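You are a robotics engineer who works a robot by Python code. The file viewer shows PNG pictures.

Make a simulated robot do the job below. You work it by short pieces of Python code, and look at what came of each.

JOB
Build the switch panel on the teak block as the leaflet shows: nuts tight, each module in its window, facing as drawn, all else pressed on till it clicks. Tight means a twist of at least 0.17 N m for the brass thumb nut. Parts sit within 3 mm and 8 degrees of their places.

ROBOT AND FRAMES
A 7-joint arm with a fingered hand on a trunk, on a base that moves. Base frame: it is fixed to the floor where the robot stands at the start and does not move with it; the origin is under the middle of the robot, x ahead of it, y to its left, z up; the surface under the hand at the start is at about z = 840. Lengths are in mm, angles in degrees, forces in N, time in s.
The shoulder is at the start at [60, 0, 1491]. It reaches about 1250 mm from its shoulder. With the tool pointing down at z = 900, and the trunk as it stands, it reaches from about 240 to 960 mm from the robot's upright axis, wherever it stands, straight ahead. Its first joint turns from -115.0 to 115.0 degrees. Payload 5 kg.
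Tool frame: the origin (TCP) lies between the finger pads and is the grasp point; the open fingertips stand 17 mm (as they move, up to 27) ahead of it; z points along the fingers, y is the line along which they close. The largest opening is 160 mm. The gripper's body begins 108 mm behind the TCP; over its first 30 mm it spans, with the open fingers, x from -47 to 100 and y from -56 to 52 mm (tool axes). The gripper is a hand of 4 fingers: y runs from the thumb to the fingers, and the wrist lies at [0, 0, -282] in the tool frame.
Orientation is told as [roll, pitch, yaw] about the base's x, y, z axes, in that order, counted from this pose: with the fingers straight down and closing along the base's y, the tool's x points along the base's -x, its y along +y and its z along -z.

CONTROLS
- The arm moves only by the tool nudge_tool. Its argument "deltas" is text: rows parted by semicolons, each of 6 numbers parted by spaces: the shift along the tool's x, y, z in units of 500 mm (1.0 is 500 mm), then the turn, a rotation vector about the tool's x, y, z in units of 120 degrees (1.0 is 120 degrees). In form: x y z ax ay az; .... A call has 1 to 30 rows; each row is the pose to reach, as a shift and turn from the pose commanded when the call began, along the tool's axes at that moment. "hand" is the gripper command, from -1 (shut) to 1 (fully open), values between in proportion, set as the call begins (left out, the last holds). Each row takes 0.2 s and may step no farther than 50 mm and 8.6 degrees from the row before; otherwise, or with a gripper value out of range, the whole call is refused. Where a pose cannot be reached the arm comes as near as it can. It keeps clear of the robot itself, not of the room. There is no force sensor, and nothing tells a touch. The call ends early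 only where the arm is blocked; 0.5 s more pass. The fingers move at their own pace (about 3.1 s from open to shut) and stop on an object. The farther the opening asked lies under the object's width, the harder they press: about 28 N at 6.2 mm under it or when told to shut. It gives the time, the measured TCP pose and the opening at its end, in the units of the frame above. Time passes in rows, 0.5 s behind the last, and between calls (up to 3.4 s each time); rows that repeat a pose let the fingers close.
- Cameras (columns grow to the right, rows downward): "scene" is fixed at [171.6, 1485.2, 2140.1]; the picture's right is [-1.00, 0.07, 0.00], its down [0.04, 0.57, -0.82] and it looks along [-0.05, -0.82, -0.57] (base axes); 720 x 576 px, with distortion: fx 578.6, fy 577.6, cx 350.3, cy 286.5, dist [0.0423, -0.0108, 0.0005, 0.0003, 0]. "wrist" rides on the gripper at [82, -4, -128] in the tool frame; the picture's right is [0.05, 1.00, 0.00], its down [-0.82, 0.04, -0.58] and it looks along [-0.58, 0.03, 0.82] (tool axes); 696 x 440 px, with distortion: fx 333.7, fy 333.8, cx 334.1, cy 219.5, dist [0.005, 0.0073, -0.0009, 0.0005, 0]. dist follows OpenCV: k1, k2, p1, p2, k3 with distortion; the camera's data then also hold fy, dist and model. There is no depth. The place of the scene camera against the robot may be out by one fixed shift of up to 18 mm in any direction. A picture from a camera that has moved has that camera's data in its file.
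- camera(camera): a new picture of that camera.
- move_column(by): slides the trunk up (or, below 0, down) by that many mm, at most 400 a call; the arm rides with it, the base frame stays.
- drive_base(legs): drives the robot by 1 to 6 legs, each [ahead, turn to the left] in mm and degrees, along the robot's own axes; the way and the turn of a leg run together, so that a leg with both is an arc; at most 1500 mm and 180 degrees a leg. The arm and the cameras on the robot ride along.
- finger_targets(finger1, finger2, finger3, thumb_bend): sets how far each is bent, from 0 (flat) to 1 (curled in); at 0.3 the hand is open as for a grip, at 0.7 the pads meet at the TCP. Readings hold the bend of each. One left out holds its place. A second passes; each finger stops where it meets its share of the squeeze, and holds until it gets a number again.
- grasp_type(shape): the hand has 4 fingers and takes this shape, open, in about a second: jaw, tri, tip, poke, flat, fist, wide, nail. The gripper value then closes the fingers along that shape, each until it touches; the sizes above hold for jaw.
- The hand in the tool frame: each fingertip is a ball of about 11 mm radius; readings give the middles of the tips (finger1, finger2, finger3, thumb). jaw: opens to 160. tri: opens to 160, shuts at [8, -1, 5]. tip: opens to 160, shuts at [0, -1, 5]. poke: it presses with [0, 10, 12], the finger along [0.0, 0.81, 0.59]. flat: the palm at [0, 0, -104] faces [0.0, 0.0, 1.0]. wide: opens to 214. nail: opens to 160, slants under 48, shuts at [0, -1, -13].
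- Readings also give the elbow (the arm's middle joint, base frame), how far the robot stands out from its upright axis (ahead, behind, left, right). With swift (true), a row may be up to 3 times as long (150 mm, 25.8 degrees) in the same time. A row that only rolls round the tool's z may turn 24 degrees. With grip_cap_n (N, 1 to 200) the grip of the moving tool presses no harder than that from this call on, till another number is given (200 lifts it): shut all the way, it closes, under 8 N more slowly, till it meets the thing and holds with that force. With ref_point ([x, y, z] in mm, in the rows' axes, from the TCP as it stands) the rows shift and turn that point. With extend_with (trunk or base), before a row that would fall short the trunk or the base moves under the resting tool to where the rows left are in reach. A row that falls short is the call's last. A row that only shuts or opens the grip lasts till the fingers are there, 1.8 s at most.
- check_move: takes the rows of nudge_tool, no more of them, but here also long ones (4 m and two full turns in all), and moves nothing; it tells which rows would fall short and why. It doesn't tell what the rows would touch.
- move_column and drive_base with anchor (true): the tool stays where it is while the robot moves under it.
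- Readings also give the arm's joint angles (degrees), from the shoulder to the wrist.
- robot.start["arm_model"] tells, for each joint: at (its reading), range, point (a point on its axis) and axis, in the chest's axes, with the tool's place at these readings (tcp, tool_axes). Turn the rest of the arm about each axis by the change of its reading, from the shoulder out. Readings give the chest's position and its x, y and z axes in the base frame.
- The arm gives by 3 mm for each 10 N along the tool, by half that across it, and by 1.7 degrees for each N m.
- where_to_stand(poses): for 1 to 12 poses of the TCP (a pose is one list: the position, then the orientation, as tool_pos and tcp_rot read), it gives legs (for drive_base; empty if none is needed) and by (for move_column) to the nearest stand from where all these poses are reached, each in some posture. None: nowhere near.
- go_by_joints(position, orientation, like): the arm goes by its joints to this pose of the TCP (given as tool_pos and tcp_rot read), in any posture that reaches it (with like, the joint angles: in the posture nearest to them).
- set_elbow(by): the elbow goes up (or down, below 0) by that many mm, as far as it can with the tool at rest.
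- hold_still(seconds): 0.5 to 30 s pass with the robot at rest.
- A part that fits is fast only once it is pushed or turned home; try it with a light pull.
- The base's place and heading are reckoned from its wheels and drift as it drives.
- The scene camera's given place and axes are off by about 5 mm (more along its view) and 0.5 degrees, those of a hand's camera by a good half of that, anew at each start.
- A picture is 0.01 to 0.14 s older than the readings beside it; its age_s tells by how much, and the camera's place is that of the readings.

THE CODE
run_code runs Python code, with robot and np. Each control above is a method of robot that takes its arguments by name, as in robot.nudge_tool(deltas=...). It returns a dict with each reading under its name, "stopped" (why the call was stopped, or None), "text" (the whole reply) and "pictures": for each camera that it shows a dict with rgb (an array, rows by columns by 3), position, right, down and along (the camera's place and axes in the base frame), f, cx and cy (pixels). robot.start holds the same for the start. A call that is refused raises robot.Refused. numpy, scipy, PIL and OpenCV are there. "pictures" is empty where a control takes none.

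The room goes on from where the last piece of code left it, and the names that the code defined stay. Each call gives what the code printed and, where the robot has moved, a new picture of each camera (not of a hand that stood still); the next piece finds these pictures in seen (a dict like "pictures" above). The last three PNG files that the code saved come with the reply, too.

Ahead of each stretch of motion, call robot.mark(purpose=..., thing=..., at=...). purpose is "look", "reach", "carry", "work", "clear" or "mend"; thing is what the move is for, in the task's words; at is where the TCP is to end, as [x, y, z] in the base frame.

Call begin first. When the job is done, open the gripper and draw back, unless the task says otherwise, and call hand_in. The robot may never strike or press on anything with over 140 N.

Request:
begin()

```text
The code runs in /workdir/runs/start0.
clock: 0.0
tool_pos: [458.8, -382.3, 1168.4]
tcp_rot: [0.1, -0.1, 0.0]
gripper_width: 160.2
shape: jaw
bend: [0.3, 0.3, 0.3, 0.3]
fingertips: [[29.4, 90.2, 7.3], [0.8, 90.0, 7.7], [-30.1, 89.7, 6.7], [-0.6, -92.3, 4.0]]
joint angles: [45.1, 37.6, 1.7, 120.3, -2.7, 22.1, -131.3]
elbow: [296.3, -239.1, 1860.8]
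trunk travel left (down, up): [-846.0, 144.0]
robot x, y, heading: [-1.0, -0.3, 0.3]
stands out: [527.0, 310.0, 350.0, 490.0]
chest position: [1.2, -0.4, 1490.5]
chest axes: [[1.0, 0.0, -0.0001], [0.0, 1.0, 0.0001], [0.0001, -0.0001, 1.0]]
at 0 s; pictures: scene, wrist
```

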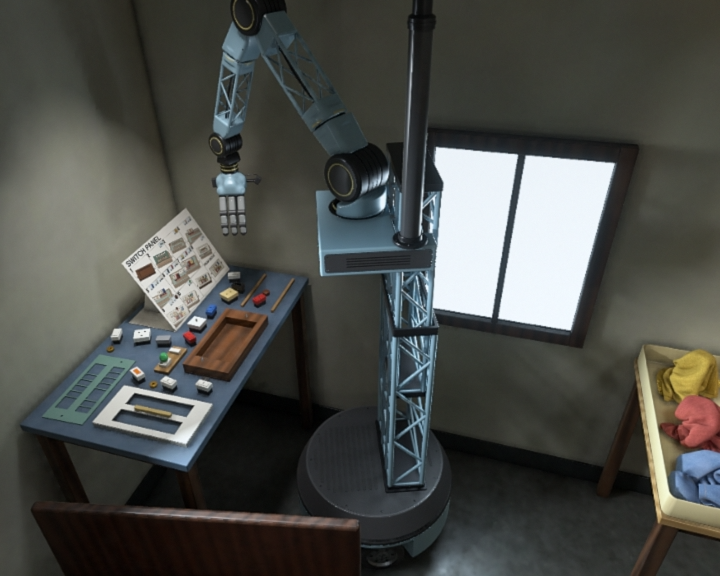

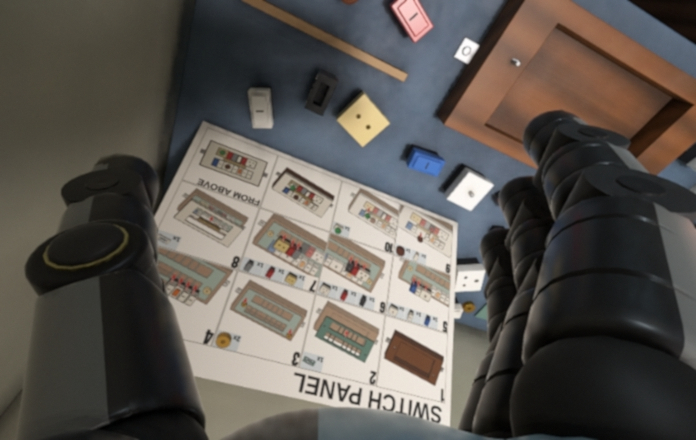

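```python
import numpy as np, cv2
from PIL import Image
s=robot.start
for k,v in s.items():
    if k!='pictures': print(k, v)
for k,p in s['pictures'].items():
    print(k, {a:(b if a!='rgb' else b.shape) for a,b in p.items()})
sc=s['pictures']['scene']['rgb']
Image.fromarray(sc[190:490,10:330]).resize((1280,1200),Image.LANCZOS).save('a.png')
w=s['pictures']['wrist']['rgb']
Image.fromarray(w[::-1,::-1][0:340,220:560]).resize((1360,1360),Image.LANCZOS).save('b.png')
```

```text
stopped None
text clock: 0.0
tool_pos: [458.8, -382.3, 1168.4]
tcp_rot: [0.1, -0.1, 0.0]
gripper_width: 160.2
shape: jaw
bend: [0.3, 0.3, 0.3, 0.3]
fingertips: [[29.4, 90.2, 7.3], [0.8, 90.0, 7.7], [-30.1, 89.7, 6.7], [-0.6, -92.3, 4.0]]
joint angles: [45.1, 37.6, 1.7, 120.3, -2.7, 22.1, -131.3]
elbow: [296.3, -239.1, 1860.8]
trunk travel left (down, up): [-846.0, 144.0]
robot x, y, heading: [-1.0, -0.3, 0.3]
stands out: [527.0, 310.0, 350.0, 490.0]
chest position: [1.2, -0.4, 1490.5]
chest axes: [[1.0, 0.0, -0.0001], [0.0, 1.0, 0.0001], [0.0001, -0.0001, 1.0]]
clock 0.0
tool_pos [458.8, -382.3, 1168.4]
tcp_rot [0.1, -0.1, 0.0]
gripper_width 160.2
shape jaw
bend [0.3, 0.3, 0.3, 0.3]
fingertips [[29.4, 90.2, 7.3], [0.8, 90.0, 7.7], [-30.1, 89.7, 6.7], [-0.6, -92.3, 4.0]]
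joint angles [45.1, 37.6, 1.7, 120.3, -2.7, 22.1, -131.3]
elbow [296.3, -239.1, 1860.8]
trunk travel left (down, up) [-846.0, 144.0]
robot x, y, heading [-1.0, -0.3, 0.3]
stands out [527.0, 310.0, 350.0, 490.0]
chest position [1.2, -0.4, 1490.5]
chest axes [[1.0, 0.0, -0.0001], [0.0, 1.0, 0.0001], [0.0001, -0.0001, 1.0]]
arm_model {'at': [45.13, 37.65, 1.66, 120.27, -2.72, 22.12, -131.3], 'range': [[-112.0, 112.0], [-18.0, 155.0], [-147.0, 147.0], [2.0, 147.0], [-164.0, 164.0], [-115.0, 115.0], [-172.0, 172.0]], 'point': [[59.9, 0.1, -99.9], [59.9, 0.1, 0.1], [124.4, -64.7, 118.7], [300.0, -239.2, 369.0], [370.4, -303.8, 248.6], [459.0, -381.7, -41.6], [459.0, -381.7, -111.6]], 'axis': [[0.0001, -0.0001, -1.0], [0.7087, 0.7056, 0.0], [0.4309, -0.4328, 0.7919], [0.6921, 0.7215, 0.0177], [0.2828, -0.2486, -0.9264], [0.6599, 0.7514, -0.0001], [-0.0001, -0.0001, -1.0]], 'slides': [False, False, False, False, False, False, False], 'tcp': [459.0, -381.7, -323.4], 'tool_axes': [[-1.0, -0.0002, 0.0001], [-0.0002, 1.0, -0.0001], [-0.0001, -0.0001, -1.0]]}
scene {'position': array([ 171.6, 1485.2, 2140.1]), 'right': array([-0.9979,  0.0654,  0.    ]), 'down': array([ 0.0374,  0.5706, -0.8204]), 'along': array([-0.0537, -0.8186, -0.5718]), 'f': 578.6, 'cx': 350.3, 'cy': 286.5, 'fy': 577.6, 'dist': array([ 0.0423, -0.0108,  0.0005,  0.0003,  0.    ]), 'model': 'radial', 'age_s': 0.116, 'rgb': (576, 720, 3)}
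wrist {'position': array([ 378.1, -385.4, 1296.5]), 'right': array([-0.051 ,  0.9987, -0.0015]), 'down': array([0.8159, 0.0425, 0.5766]), 'along': array([ 0.576 ,  0.0282, -0.817 ]), 'f': 333.7, 'cx': 334.1, 'cy': 219.5, 'fy': 333.8, 'dist': array([ 0.005 ,  0.0073, -0.0009,  0.0005,  0.    ]), 'model': 'radial', 'age_s': 0.034, 'rgb': (440, 696, 3)}
at 0 s; pictures: a.png, b.png
```

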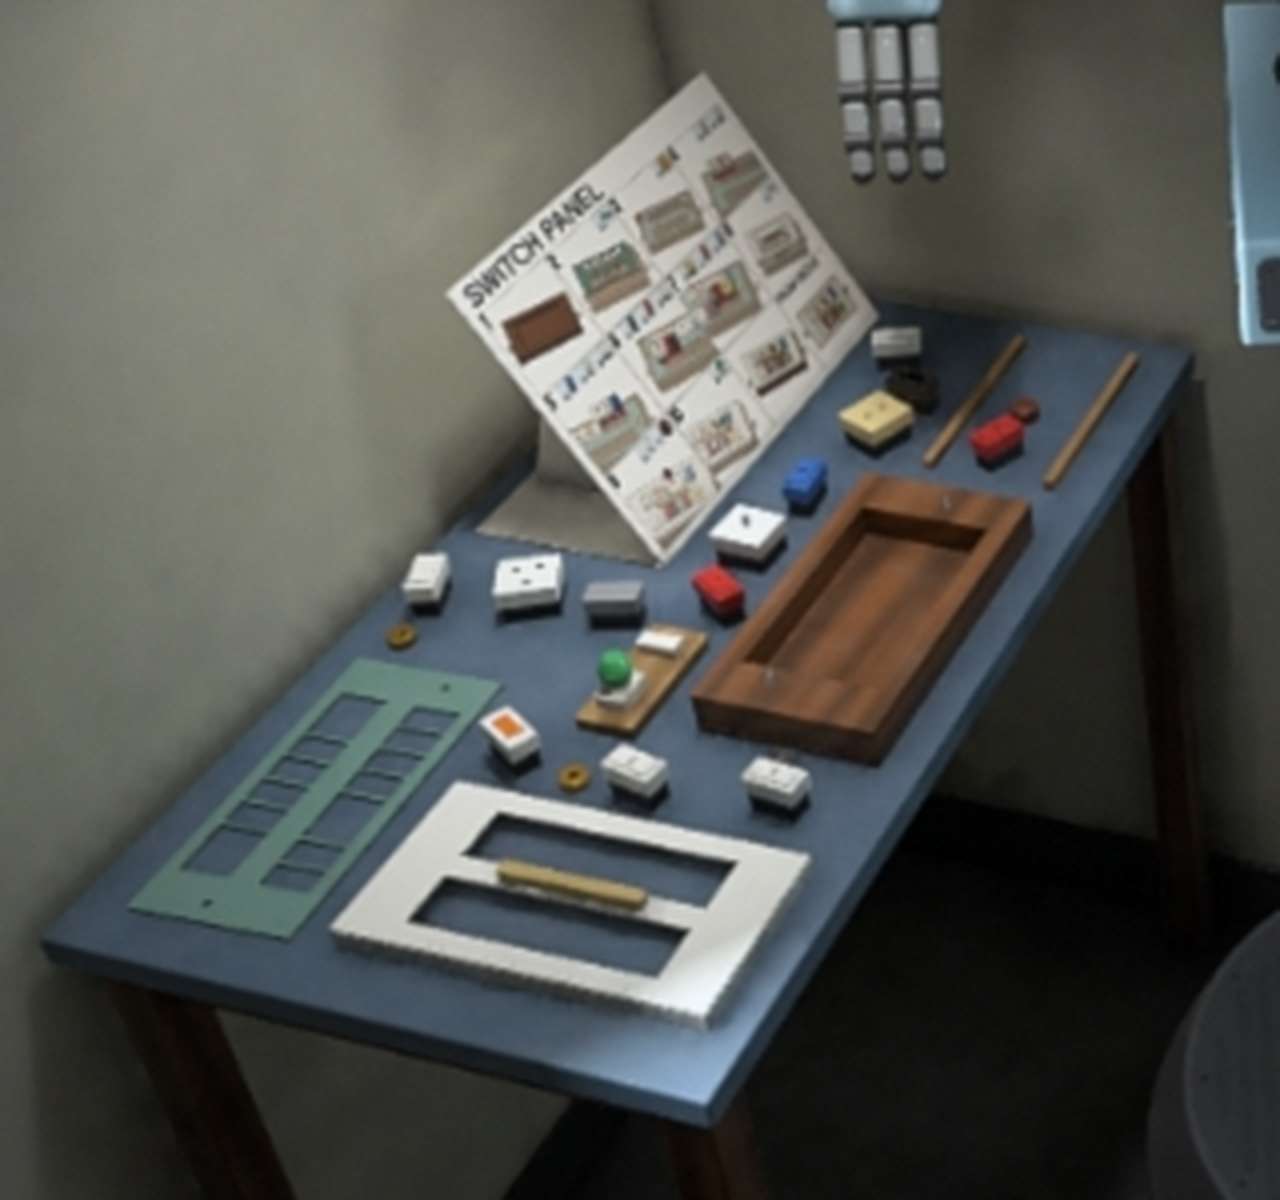

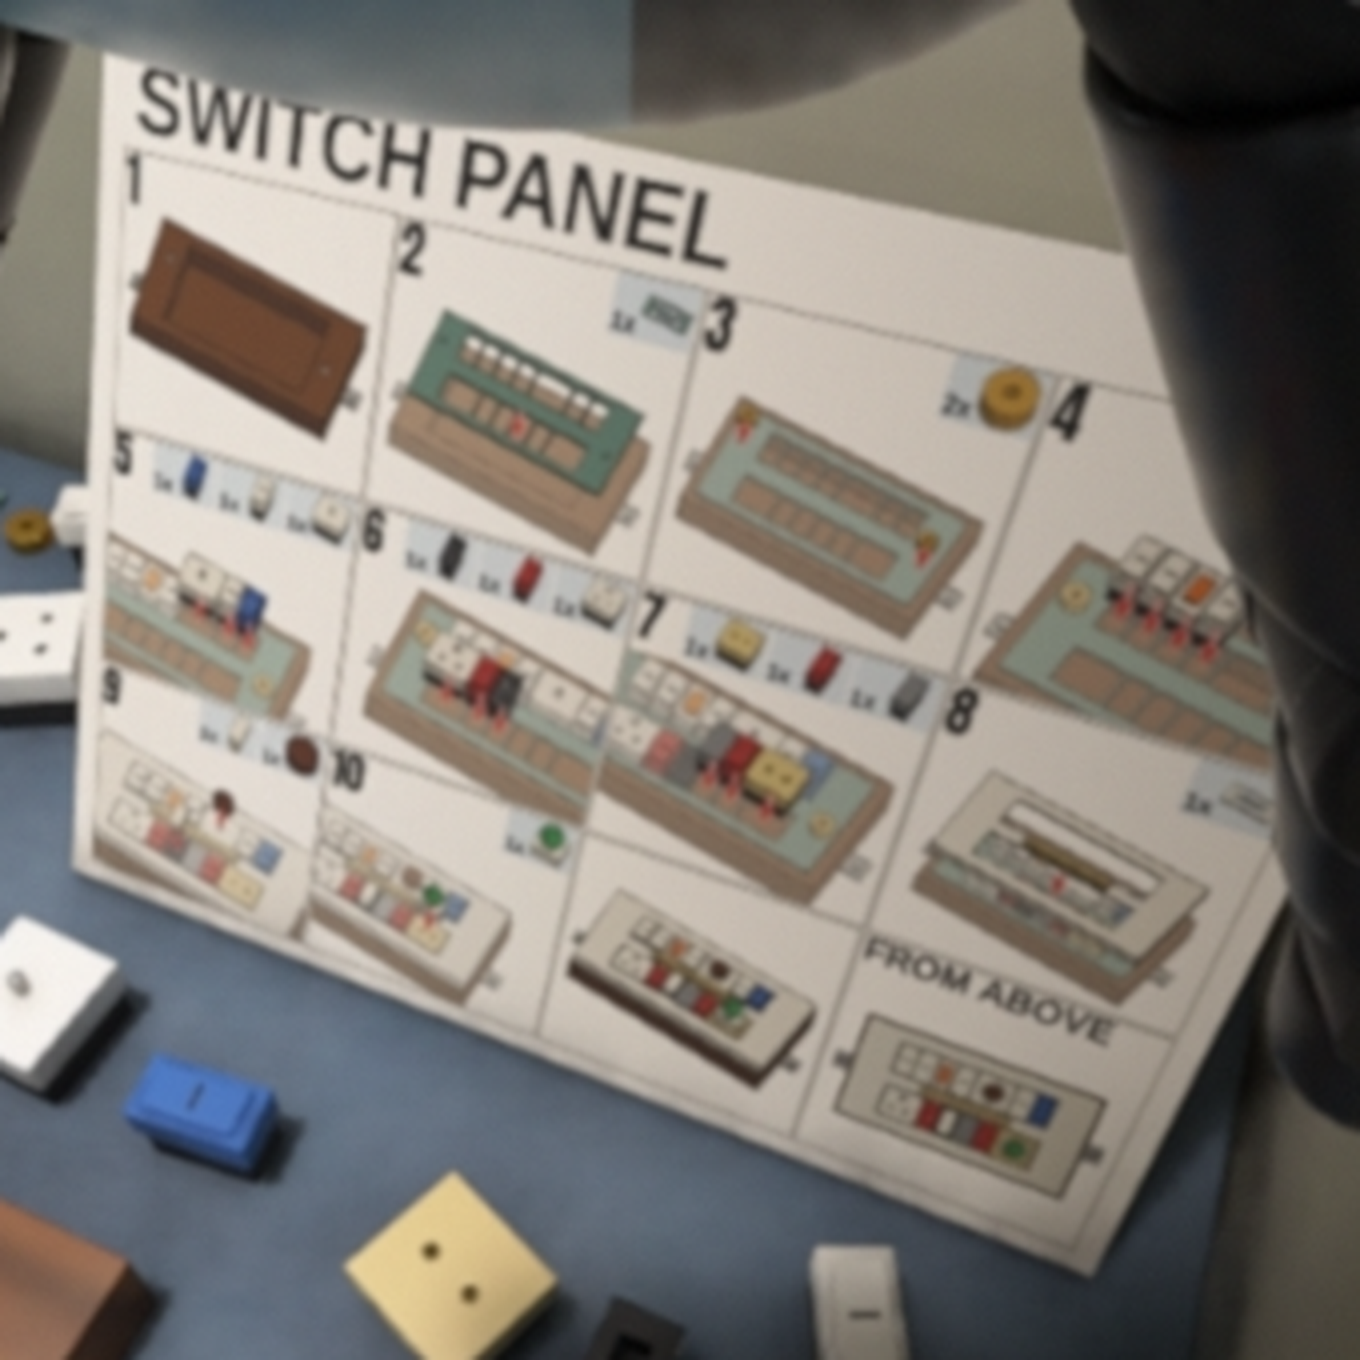

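```python
from scipy.spatial.transform import Rotation as Rot
from PIL import ImageDraw
def Kof(p): return np.array([[p['f'],0,p['cx']],[0,p.get('fy',p['f']),p['cy']],[0,0,1.]])
def Rof(p):
    R=np.array([p['right'],p['down'],p['along']],float)
    U,S,Vt=np.linalg.svd(R); return U@Vt
def proj(p,X):
    X=np.asarray(X,float); sh=X.shape[:-1]; X=X.reshape(-1,3)
    c=(X-np.array(p['position']))@Rof(p).T
    x=c[:,0]/c[:,2]; y=c[:,1]/c[:,2]
    k1,k2,p1,p2,k3=p['dist']; r2=x*x+y*y
    d=1+k1*r2+k2*r2**2+k3*r2**3
    xd=x*d+2*p1*x*y+p2*(r2+2*x*x); yd=y*d+p1*(r2+2*y*y)+2*p2*x*y
    uv=np.stack([p['f']*xd+p['cx'],p.get('fy',p['f'])*yd+p['cy']],-1)
    uv[(c[:,2]<=1)|(r2>4)]=-1e4
    return uv.reshape(sh+(2,))
def ray(p,uv):
    uv=np.asarray(uv,float).reshape(-1,1,2)
    n=cv2.undistortPoints(uv,Kof(p),np.array(p['dist'],float)).reshape(-1,2)
    d=np.c_[n,np.ones(len(n))]@Rof(p)
    return d/np.linalg.norm(d,axis=1,keepdims=True)
def onz(p,uv,z):
    d=ray(p,uv); o=np.array(p['position'],float)
    r=o+d*((z-o[2])/d[:,2])[:,None]
    return r[0] if len(r)==1 else r
def tri(obs):
    A=np.zeros((3,3)); b=np.zeros(3)
    for p,uv in obs:
        d=ray(p,uv)[0]; M=np.eye(3)-np.outer(d,d); A+=M; b+=M@np.array(p['position'])
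    X=np.linalg.solve(A,b)
    return X,[np.round(proj(p,X)-np.array(uv),1) for p,uv in obs]
def planeview(p,O,U,V,ur,vr,s):
    us=np.arange(ur[0],ur[1],1/s); vs=np.arange(vr[0],vr[1],1/s)
    uu,vv=np.meshgrid(us,vs)
    X=np.array(O,float)+uu[...,None]*np.array(U,float)+vv[...,None]*np.array(V,float)
    uv=proj(p,X).astype(np.float32)
    return cv2.remap(np.ascontiguousarray(p['rgb']),uv[...,0],uv[...,1],cv2.INTER_CUBIC)
def ortho(p,z,xr,yr,s=2,grid=50,gain=1.0):
    # picture up = +x, left = +y
    im=planeview(p,[xr[1],yr[1],z],[0,-1,0],[-1,0,0],(0,yr[1]-yr[0]),(0,xr[1]-xr[0]),s)
    if gain!=1: im=(255*(im/255.)**(1/gain)).astype(np.uint8)
    I=Image.fromarray(im); d=ImageDraw.Draw(I,'RGBA')
    if grid:
        for x in np.arange(np.ceil(xr[0]/grid)*grid,xr[1],grid):
            v=(xr[1]-x)*s; d.line([(0,v),(I.width,v)],fill=(255,255,0,60)); d.text((2,v),str(int(x)),fill=(255,255,0,255))
        for y in np.arange(np.ceil(yr[0]/grid)*grid,yr[1],grid):
            u=(yr[1]-y)*s; d.line([(u,0),(u,I.height)],fill=(255,255,0,60)); d.text((u+2,2),str(int(y)),fill=(255,255,0,255))
    return I
S0=s['pictures']['scene']; W0=s['pictures']['wrist']
ortho(S0,840,(250,950),(-700,550),1.2).save('a.png')
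ortho(W0,840,(250,950),(-700,550),1.2).save('b.png')
```

```text
at 0 s; pictures: a.png, b.png
```

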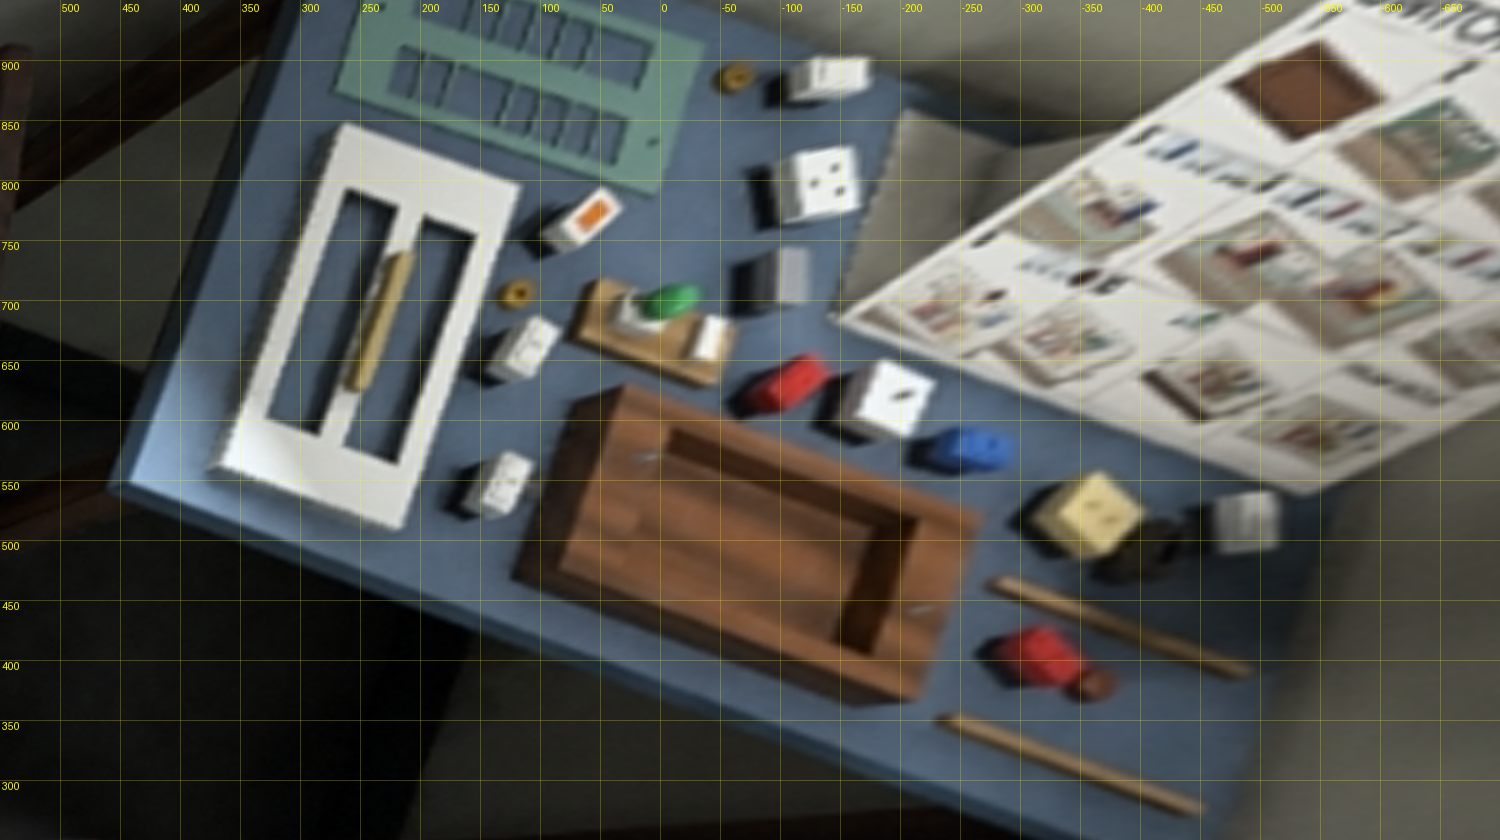

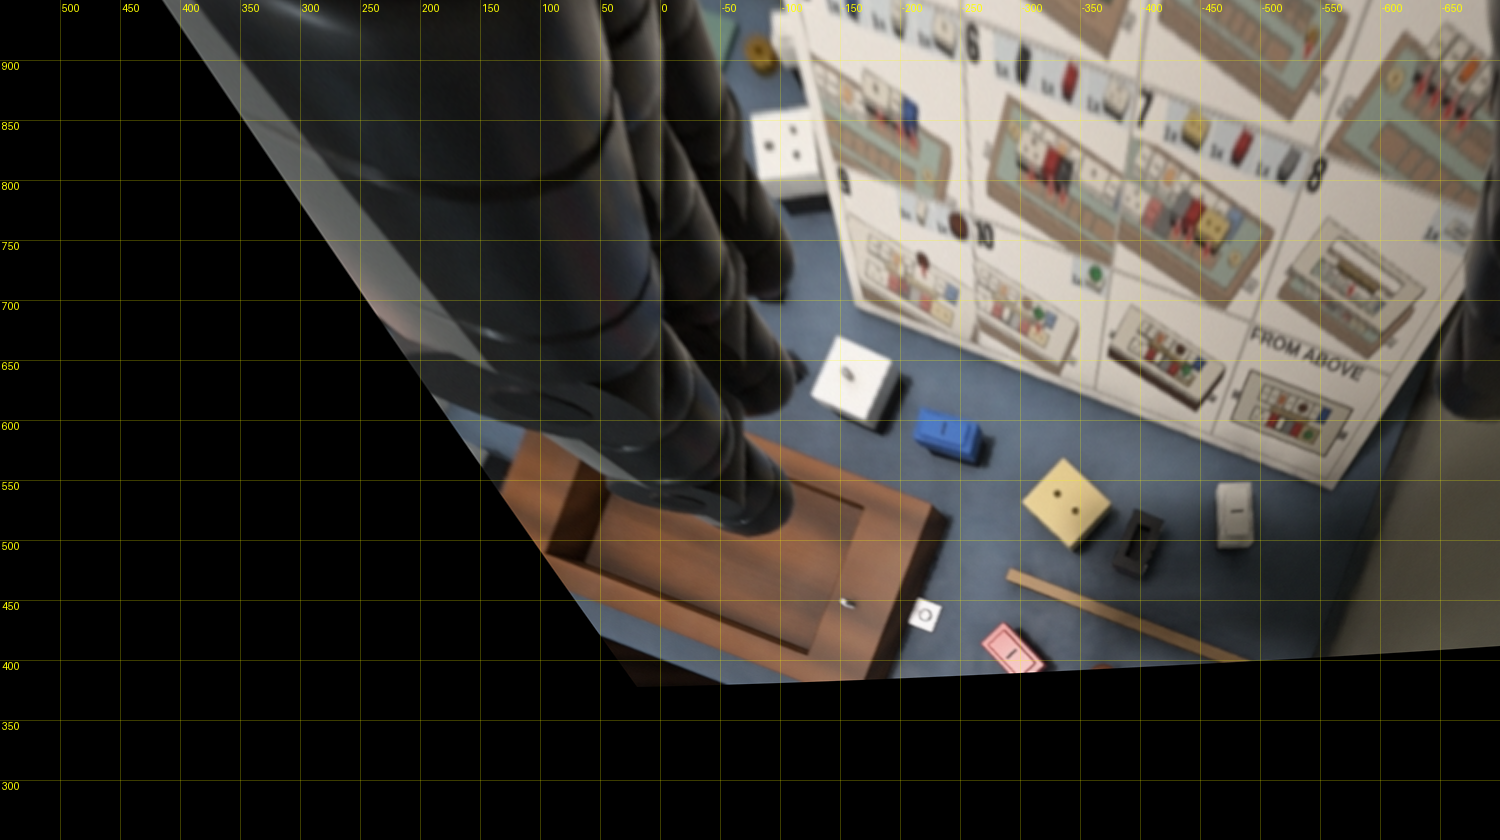

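```python
import time
def crop(p,box,s=6,gain=1.0,grid=10,rot=False):
    rgb=p['rgb'] if isinstance(p,dict) else p
    x0,y0,x1,y1=[int(b) for b in box]
    x0=max(x0,0);y0=max(y0,0);x1=min(x1,rgb.shape[1]);y1=min(y1,rgb.shape[0])
    im=rgb[y0:y1,x0:x1]
    if gain!=1: im=(255*(im/255.)**(1/gain)).astype(np.uint8)
    I=Image.fromarray(np.ascontiguousarray(im)).resize((int((x1-x0)*s),int((y1-y0)*s)),Image.BICUBIC)
    d=ImageDraw.Draw(I,'RGBA')
    if grid:
        for x in range(int(np.ceil(x0/grid)*grid),x1,grid):
            u=(x-x0+.5)*s; d.line([(u,0),(u,8)],fill=(255,255,0,255)); d.text((u+2,8),str(x),fill=(255,255,0,255))
        for y in range(int(np.ceil(y0/grid)*grid),y1,grid):
            v=(y-y0+.5)*s; d.line([(0,v),(8,v)],fill=(255,255,0,255)); d.text((9,v-5),str(y),fill=(255,255,0,255))
    return I
print(tri([(S0,(175.3,331)),(W0,(458,221.5))]))
print(tri([(S0,(229.5,269)),(W0,(204,121))]))
print(tri([(S0,(121.3,263)),(W0,(450,427))]))
for uv in [(458,221.5),(204,121)]: print(onz(W0,uv,840))
for uv in [(175.3,331),(229.5,269)]: print(onz(S0,uv,840))
c1=robot.camera(camera='wrist'); c2=robot.camera(camera='wrist')
a=c1['pictures']['wrist']; b=c2['pictures']['wrist']
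print(c1['text']); print(a['position'],b['position'],np.abs(a['rgb'].astype(int)-b['rgb']).mean())
```

```text
(array([ 692.78663745, -157.96875307,  830.98688807]), [array([-1.5, -0.7]), array([ 0.7, -3.2])])
(array([ 544.82229256, -564.01105327,  822.30235778]), [array([-1. , -0.3]), array([ 0. , -2.9])])
(array([ 833.54226433, -211.12072326, 1093.23828634]), [array([-1.1, -1.6]), array([ 1. , -5.3])])
[ 693.28229853 -161.78296373  840.        ]
[ 542.72816036 -558.12352569  840.        ]
[ 683.37297876 -142.28193762  840.        ]
[ 535.69508538 -534.00675604  840.        ]
taken
[ 378.1 -385.4 1296.5] [ 378.1 -385.4 1296.5] 6.312527211772902
at 0 s; pictures: none, as the robot has not moved
```

```python
from scipy.spatial.transform import Slerp
R0=np.diag([-1.,1,-1])
def Rm(rpy): return Rot.from_euler('xyz',rpy,degrees=True).as_matrix()@R0
def rpy(R): return Rot.from_matrix(R@R0.T).as_euler('xyz',degrees=True)
class St: pass
G=St(); G.P=np.array([459.0,-381.9,1168.0]); G.R=Rm([0,0,0]); G.last=robot.start; G.log=[]
CAMT=np.array([82,-4,-128.])
def meas(r=None):
    r=r or G.last
    return np.array(r['tool_pos'],float),Rm(r['tcp_rot'])
def rows_of(poses):
    out=[]
    for P,R in poses:
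        d=G.R.T@(np.array(P)-G.P)/500; a=Rot.from_matrix(G.R.T@R).as_rotvec(degrees=True)/120
        out.append(' '.join('%.6f'%v for v in list(d)+list(a)))
    return '; '.join(out)
def path(wps,step=42,astep=7.5,blend=25,ease=True,start=None):
    # smooth path through waypoints [(P,R)], corners rounded; returns row poses
    pts=[start or (G.P,G.R)]+[(np.array(p,float),r) for p,r in wps]
    Ps=[];Qs=[];
    for (p0,r0),(p1,r1) in zip(pts[:-1],pts[1:]):
        ang=np.degrees(Rot.from_matrix(r0.T@r1).magnitude()); L=max(np.linalg.norm(p1-p0),ang*step/astep)
        n=max(int(np.ceil(L)),1); t=np.arange(n)/n
        Ps.append(p0+t[:,None]*(p1-p0)); Qs.append(Slerp([0,1],Rot.from_matrix([r0,r1]))(t).as_quat())
    Ps.append(pts[-1][0][None]); Qs.append(Rot.from_matrix(pts[-1][1]).as_quat()[None])
    Ps=np.concatenate(Ps); Qs=np.concatenate(Qs)
    for i in range(1,len(Qs)):
        if Qs[i]@Qs[i-1]<0: Qs[i]*=-1
    N=len(Ps)
    if len(pts)>2 and blend>0:
        P2=Ps.copy();Q2=Qs.copy()
        for i in range(N):
            k=min(blend,i,N-1-i); P2[i]=Ps[i-k:i+k+1].mean(0); Q2[i]=Qs[i-k:i+k+1].mean(0)
        Ps,Qs=P2,Q2
    L=N-1
    for n in range(1,200):
        w=np.ones(n)
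        if ease and n>=3: w[0]=.55; w[-1]=.45
        if L*w.max()/w.sum()<=step: break
    ss=np.cumsum(w)/w.sum()*L
    out=[]
    for x in ss:
        i=min(int(x),N-2); f=x-i
        out.append((Ps[i]*(1-f)+Ps[i+1]*f,Rot.from_quat(Qs[i]*(1-f)+Qs[i+1]*f).as_matrix()))
    out[-1]=pts[-1]
    return out
def show(r):
    P,R=meas(r)
    print('t=%.1f'%r['clock'],'pos',r['tool_pos'],'rot',r['tcp_rot'],'w',r['gripper_width'],'err',np.round(P-G.P,1),'aerr',np.round(Rot.from_matrix(R@G.R.T).as_rotvec(degrees=True),1),'stopped',r['stopped'])
def run(poses,quiet=False,**kw):
    r=None
    for i in range(0,len(poses),30):
        ch=poses[i:i+30]
        r=robot.nudge_tool(deltas=rows_of(ch),**kw); G.last=r
        G.P,G.R=np.array(ch[-1][0],float),ch[-1][1]
        G.log.append((G.P.copy(),G.R.copy(),{k:v for k,v in r.items() if k!='pictures'}))
        if r['stopped']:
            print(r['text']); G.P,G.R=meas(r); break
    if not quiet: show(r)
    return r
def chk(poses):
    r=robot.check_move(deltas=rows_of(poses)); print(r['text']); return r
def snap(cam='wrist',n=8):
    ps=[robot.camera(camera=cam)['pictures'][cam] for i in range(n)]
    p=dict(ps[-1]); m=np.mean([q['rgb'].astype(np.float32) for q in ps],0)
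    p['rgbf']=m; p['rgb']=np.clip(m+.5,0,255).astype(np.uint8)
    p['tool']=meas(); p['cmd']=(G.P.copy(),G.R.copy()); p['tips']=np.array(G.last['fingertips']); p['joints']=G.last.get('joint angles')
    return p
PIC={}
PIC['S0']=snap('scene',12); PIC['W0']=snap('wrist',12)
L0=np.array([693,-162,840.]); LU=np.array([-150,-396,0.]); LU/=np.linalg.norm(LU); LB=np.array([-LU[1],LU[0],0]); Z=np.array([0,0,1.])
LV=.5*LB+.866*Z; LN=-.866*LB+.5*Z
ALONG=np.array([-.576,.028,.817])
def lookpose(Q,dist,R):
    C=Q-dist*(R@ALONG); return C-R@CAMT,R
for u,v in [(325,125),(135,140)]:
    R=Rm([0,-10,-20.7]); P,R=lookpose(L0+u*LU+v*LV,225,R)
    pts=np.array([[30,91,6],[-30,91,6],[0,-93,4],[-50,0,-108],[-50,0,-167],[-50,90,-60]])@R.T+P
    print(P,np.round((pts-L0)@LN),np.round(pts[:,2]))
Image.fromarray(PIC['W0']['rgb'][::-1,::-1]).resize((1392,880),Image.BICUBIC).save('a.png')
crop(PIC['S0'],(10,260,320,480),5,grid=20).save('b.png')
```

```text
[ 582.59189943 -470.22119236  994.96123955] [ 92.  46.  70. 103. 141.  73.] [ 984.  994.  991. 1110. 1168. 1063.]
[ 656.90873716 -295.19760072 1007.95123955] [ 92.  46.  70. 103. 141.  73.] [ 997. 1007. 1004. 1123. 1181. 1076.]
at 0 s; pictures: a.png, b.png
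```

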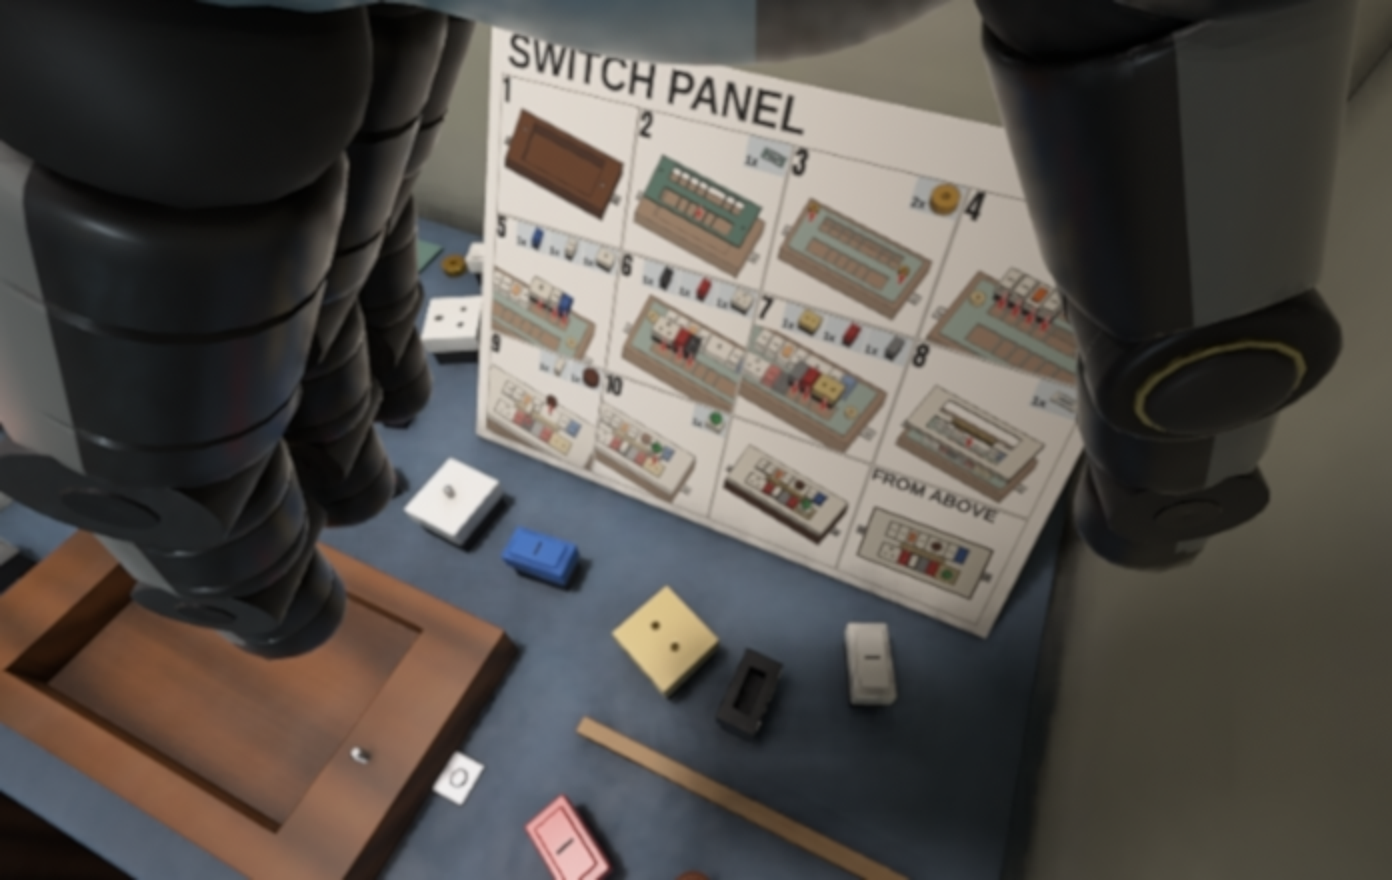

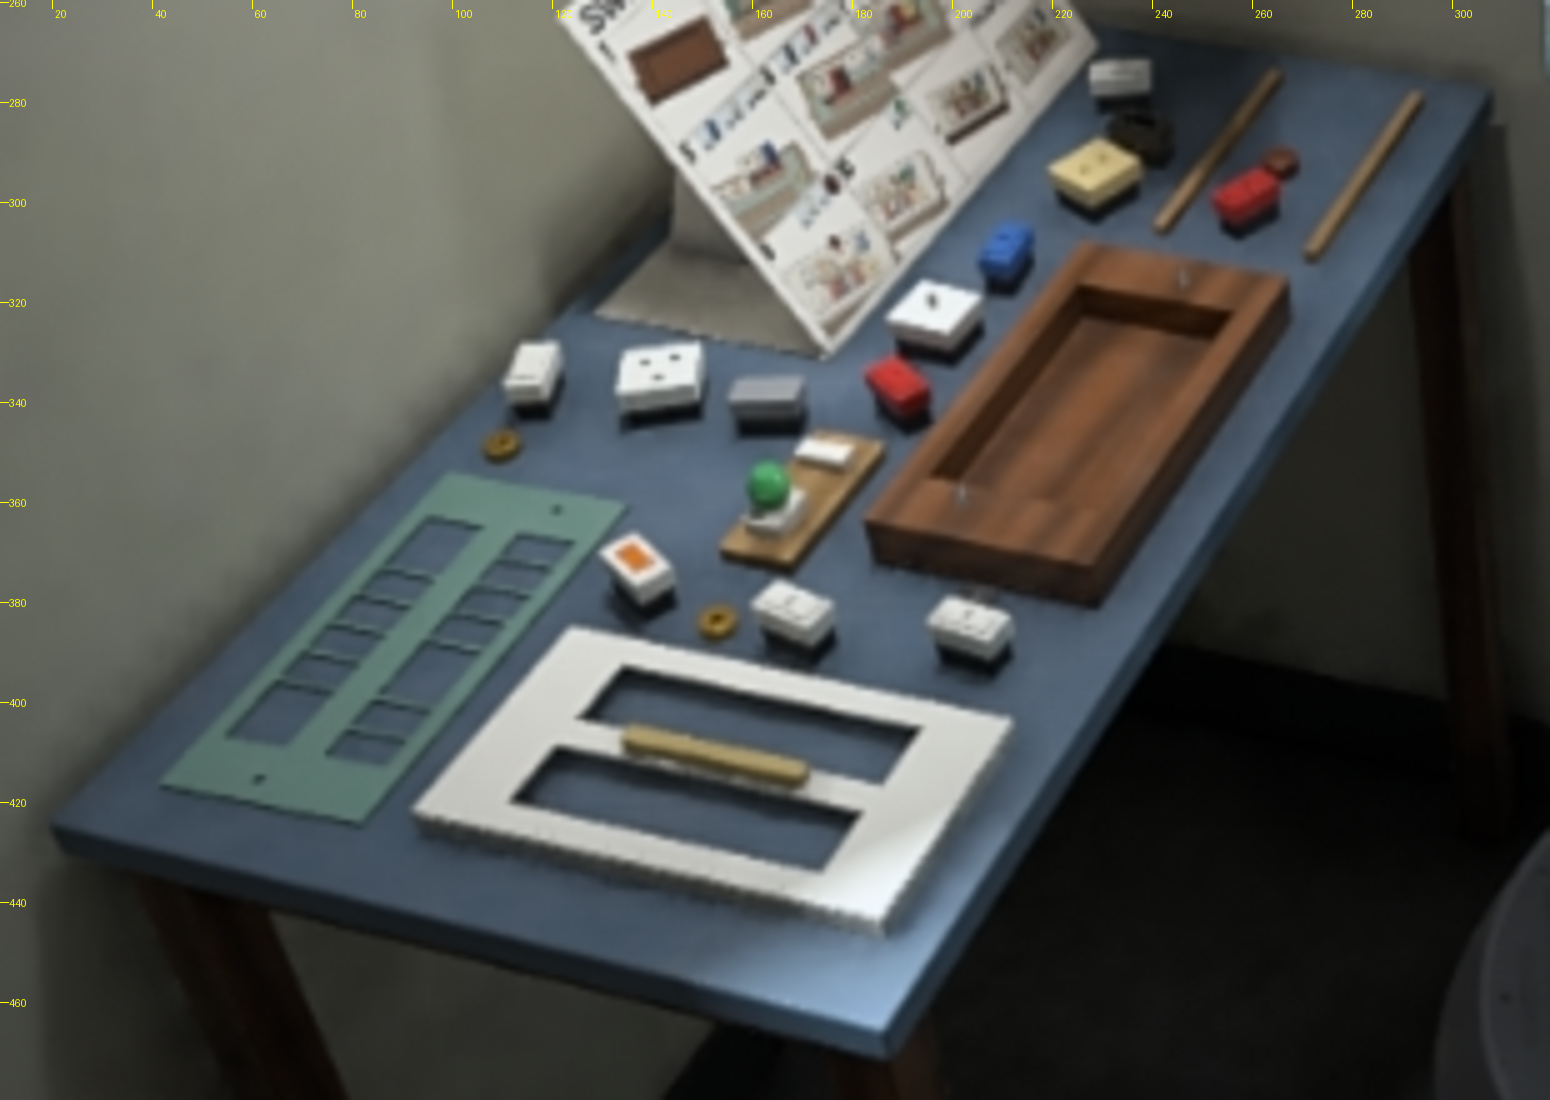

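```python
print(onz(S0,[(290,419),(600,478),(700,497)],0))
R=Rm([0,-10,-20.7]); P,R=lookpose(L0+305*LU+130*LV,218,R)
ps=path([(P,R)]); print(P,len(ps))
robot.mark(purpose='look',thing='leaflet',at=[float(v) for v in P])
r=run(ps); print(r['text'])
PIC['L1']=snap('wrist',24)
Image.fromarray(PIC['L1']['rgb'][::-1,::-1][:,130:580]).resize((1575,1540),Image.BICUBIC).save('a.png')
```

```text
[[  336.73196118  -473.02047528     0.        ]
 [-1017.27833151   -52.39717068     0.        ]
 [-1392.46920857    60.90348337     0.        ]]
[ 596.72701372 -453.97481622  994.35927347] 7
t=1.9 pos [597.2, -453.7, 992.7] rot [0.4, -10.0, -20.8] w 160.2 err [ 0.5  0.3 -1.7] aerr [ 0.4 -0.1 -0. ] stopped None
clock: 1.9
tool_pos: [597.2, -453.7, 992.7]
tcp_rot: [0.4, -10.0, -20.8]
gripper_width: 160.2
shape: jaw
bend: [0.3, 0.3, 0.3, 0.3]
fingertips: [[30.0, 89.9, 6.3], [0.6, 89.8, 6.0], [-29.8, 90.2, 6.7], [-0.6, -92.3, 4.0]]
joint angles: [44.4, 61.8, 3.4, 98.3, 5.2, 10.8, -117.3]
elbow: [391.4, -320.3, 1690.5]
joints allow a turn about the tool's z of: [340.0, -120.0]
trunk travel left (down, up): [-846.0, 144.0]
robot x, y, heading: [-1.0, -0.3, 0.3]
stands out: [673.0, 310.0, 350.0, 560.0]
chest position: [1.0, -0.9, 1490.6]
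chest axes: [[1.0, 0.0, 0.0001], [0.0, 1.0, 0.0004], [-0.0001, -0.0004, 1.0]]
at 2 s; pictures: scene, wrist, a.png
```

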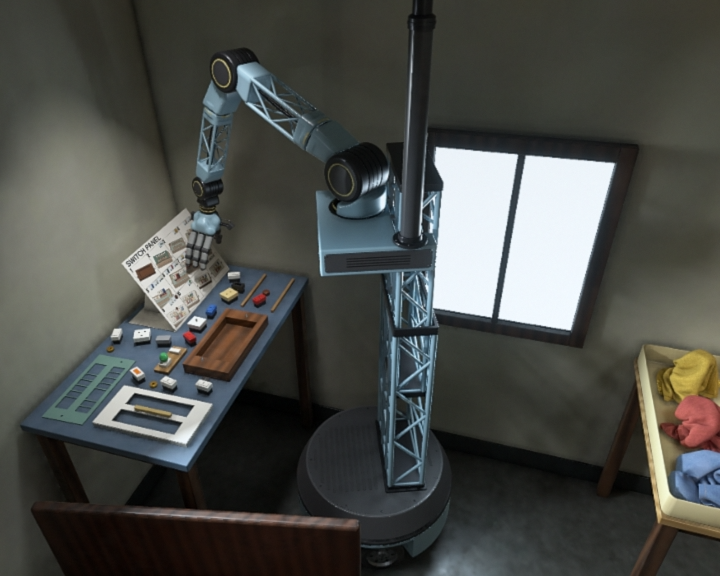

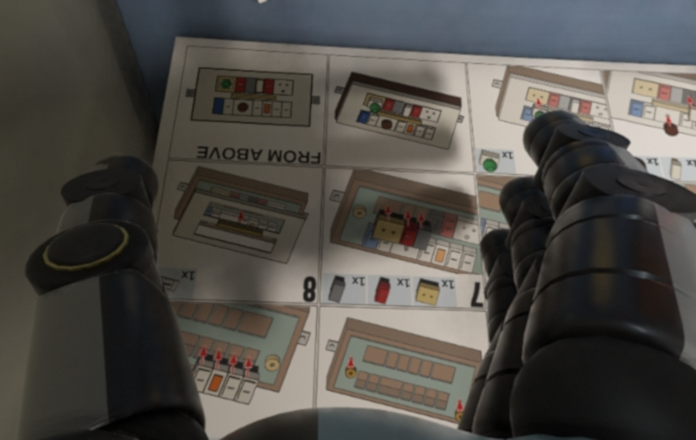

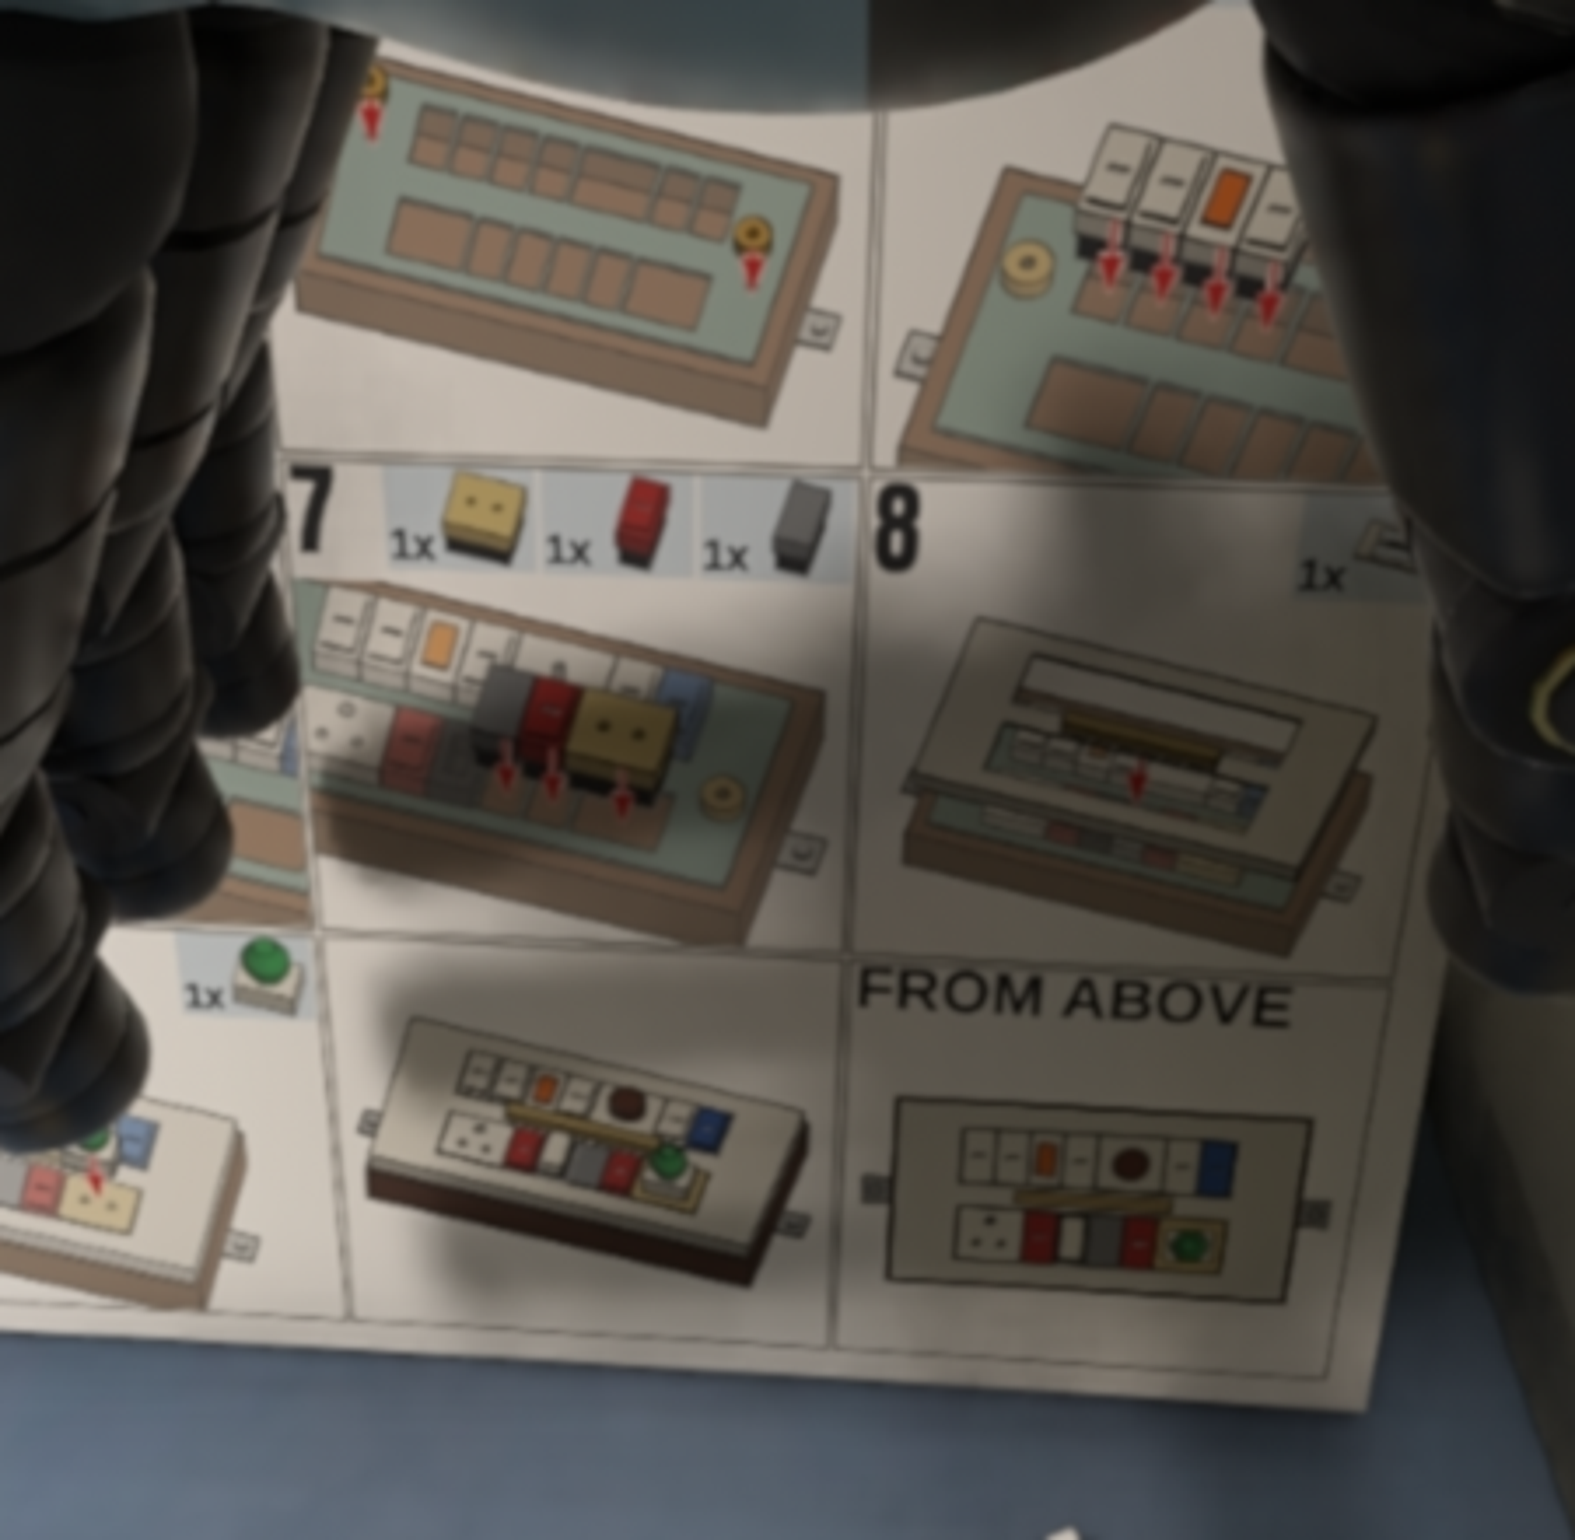

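```python
p=snap('wrist',60); PIC['L1']=p
def enh(p,box,s,sharp=1.0,sig=1.2,flip=True,lo=1,hi=99.5):
    x0,y0,x1,y1=box
    im=p['rgbf'][y0:y1,x0:x1]
    if flip: im=im[::-1,::-1]
    im=np.ascontiguousarray(im)
    im=im+sharp*(im-cv2.GaussianBlur(im,(0,0),sig))
    a,b=np.percentile(im,[lo,hi]); im=np.clip((im-a)/(b-a),0,1)**0.8*255
    return Image.fromarray(im.astype(np.uint8)).resize((int((x1-x0)*s),int((y1-y0)*s)),Image.LANCZOS)
enh(p,(180,58,325,135),10,1.5).save('a.png')
enh(p,(180,330,300,410),11,1.5).save('b.png')
enh(p,(325,170,490,310),9,1.5).save('c.png')
```

```text
at 2 s; pictures: a.png, b.png, c.png
```

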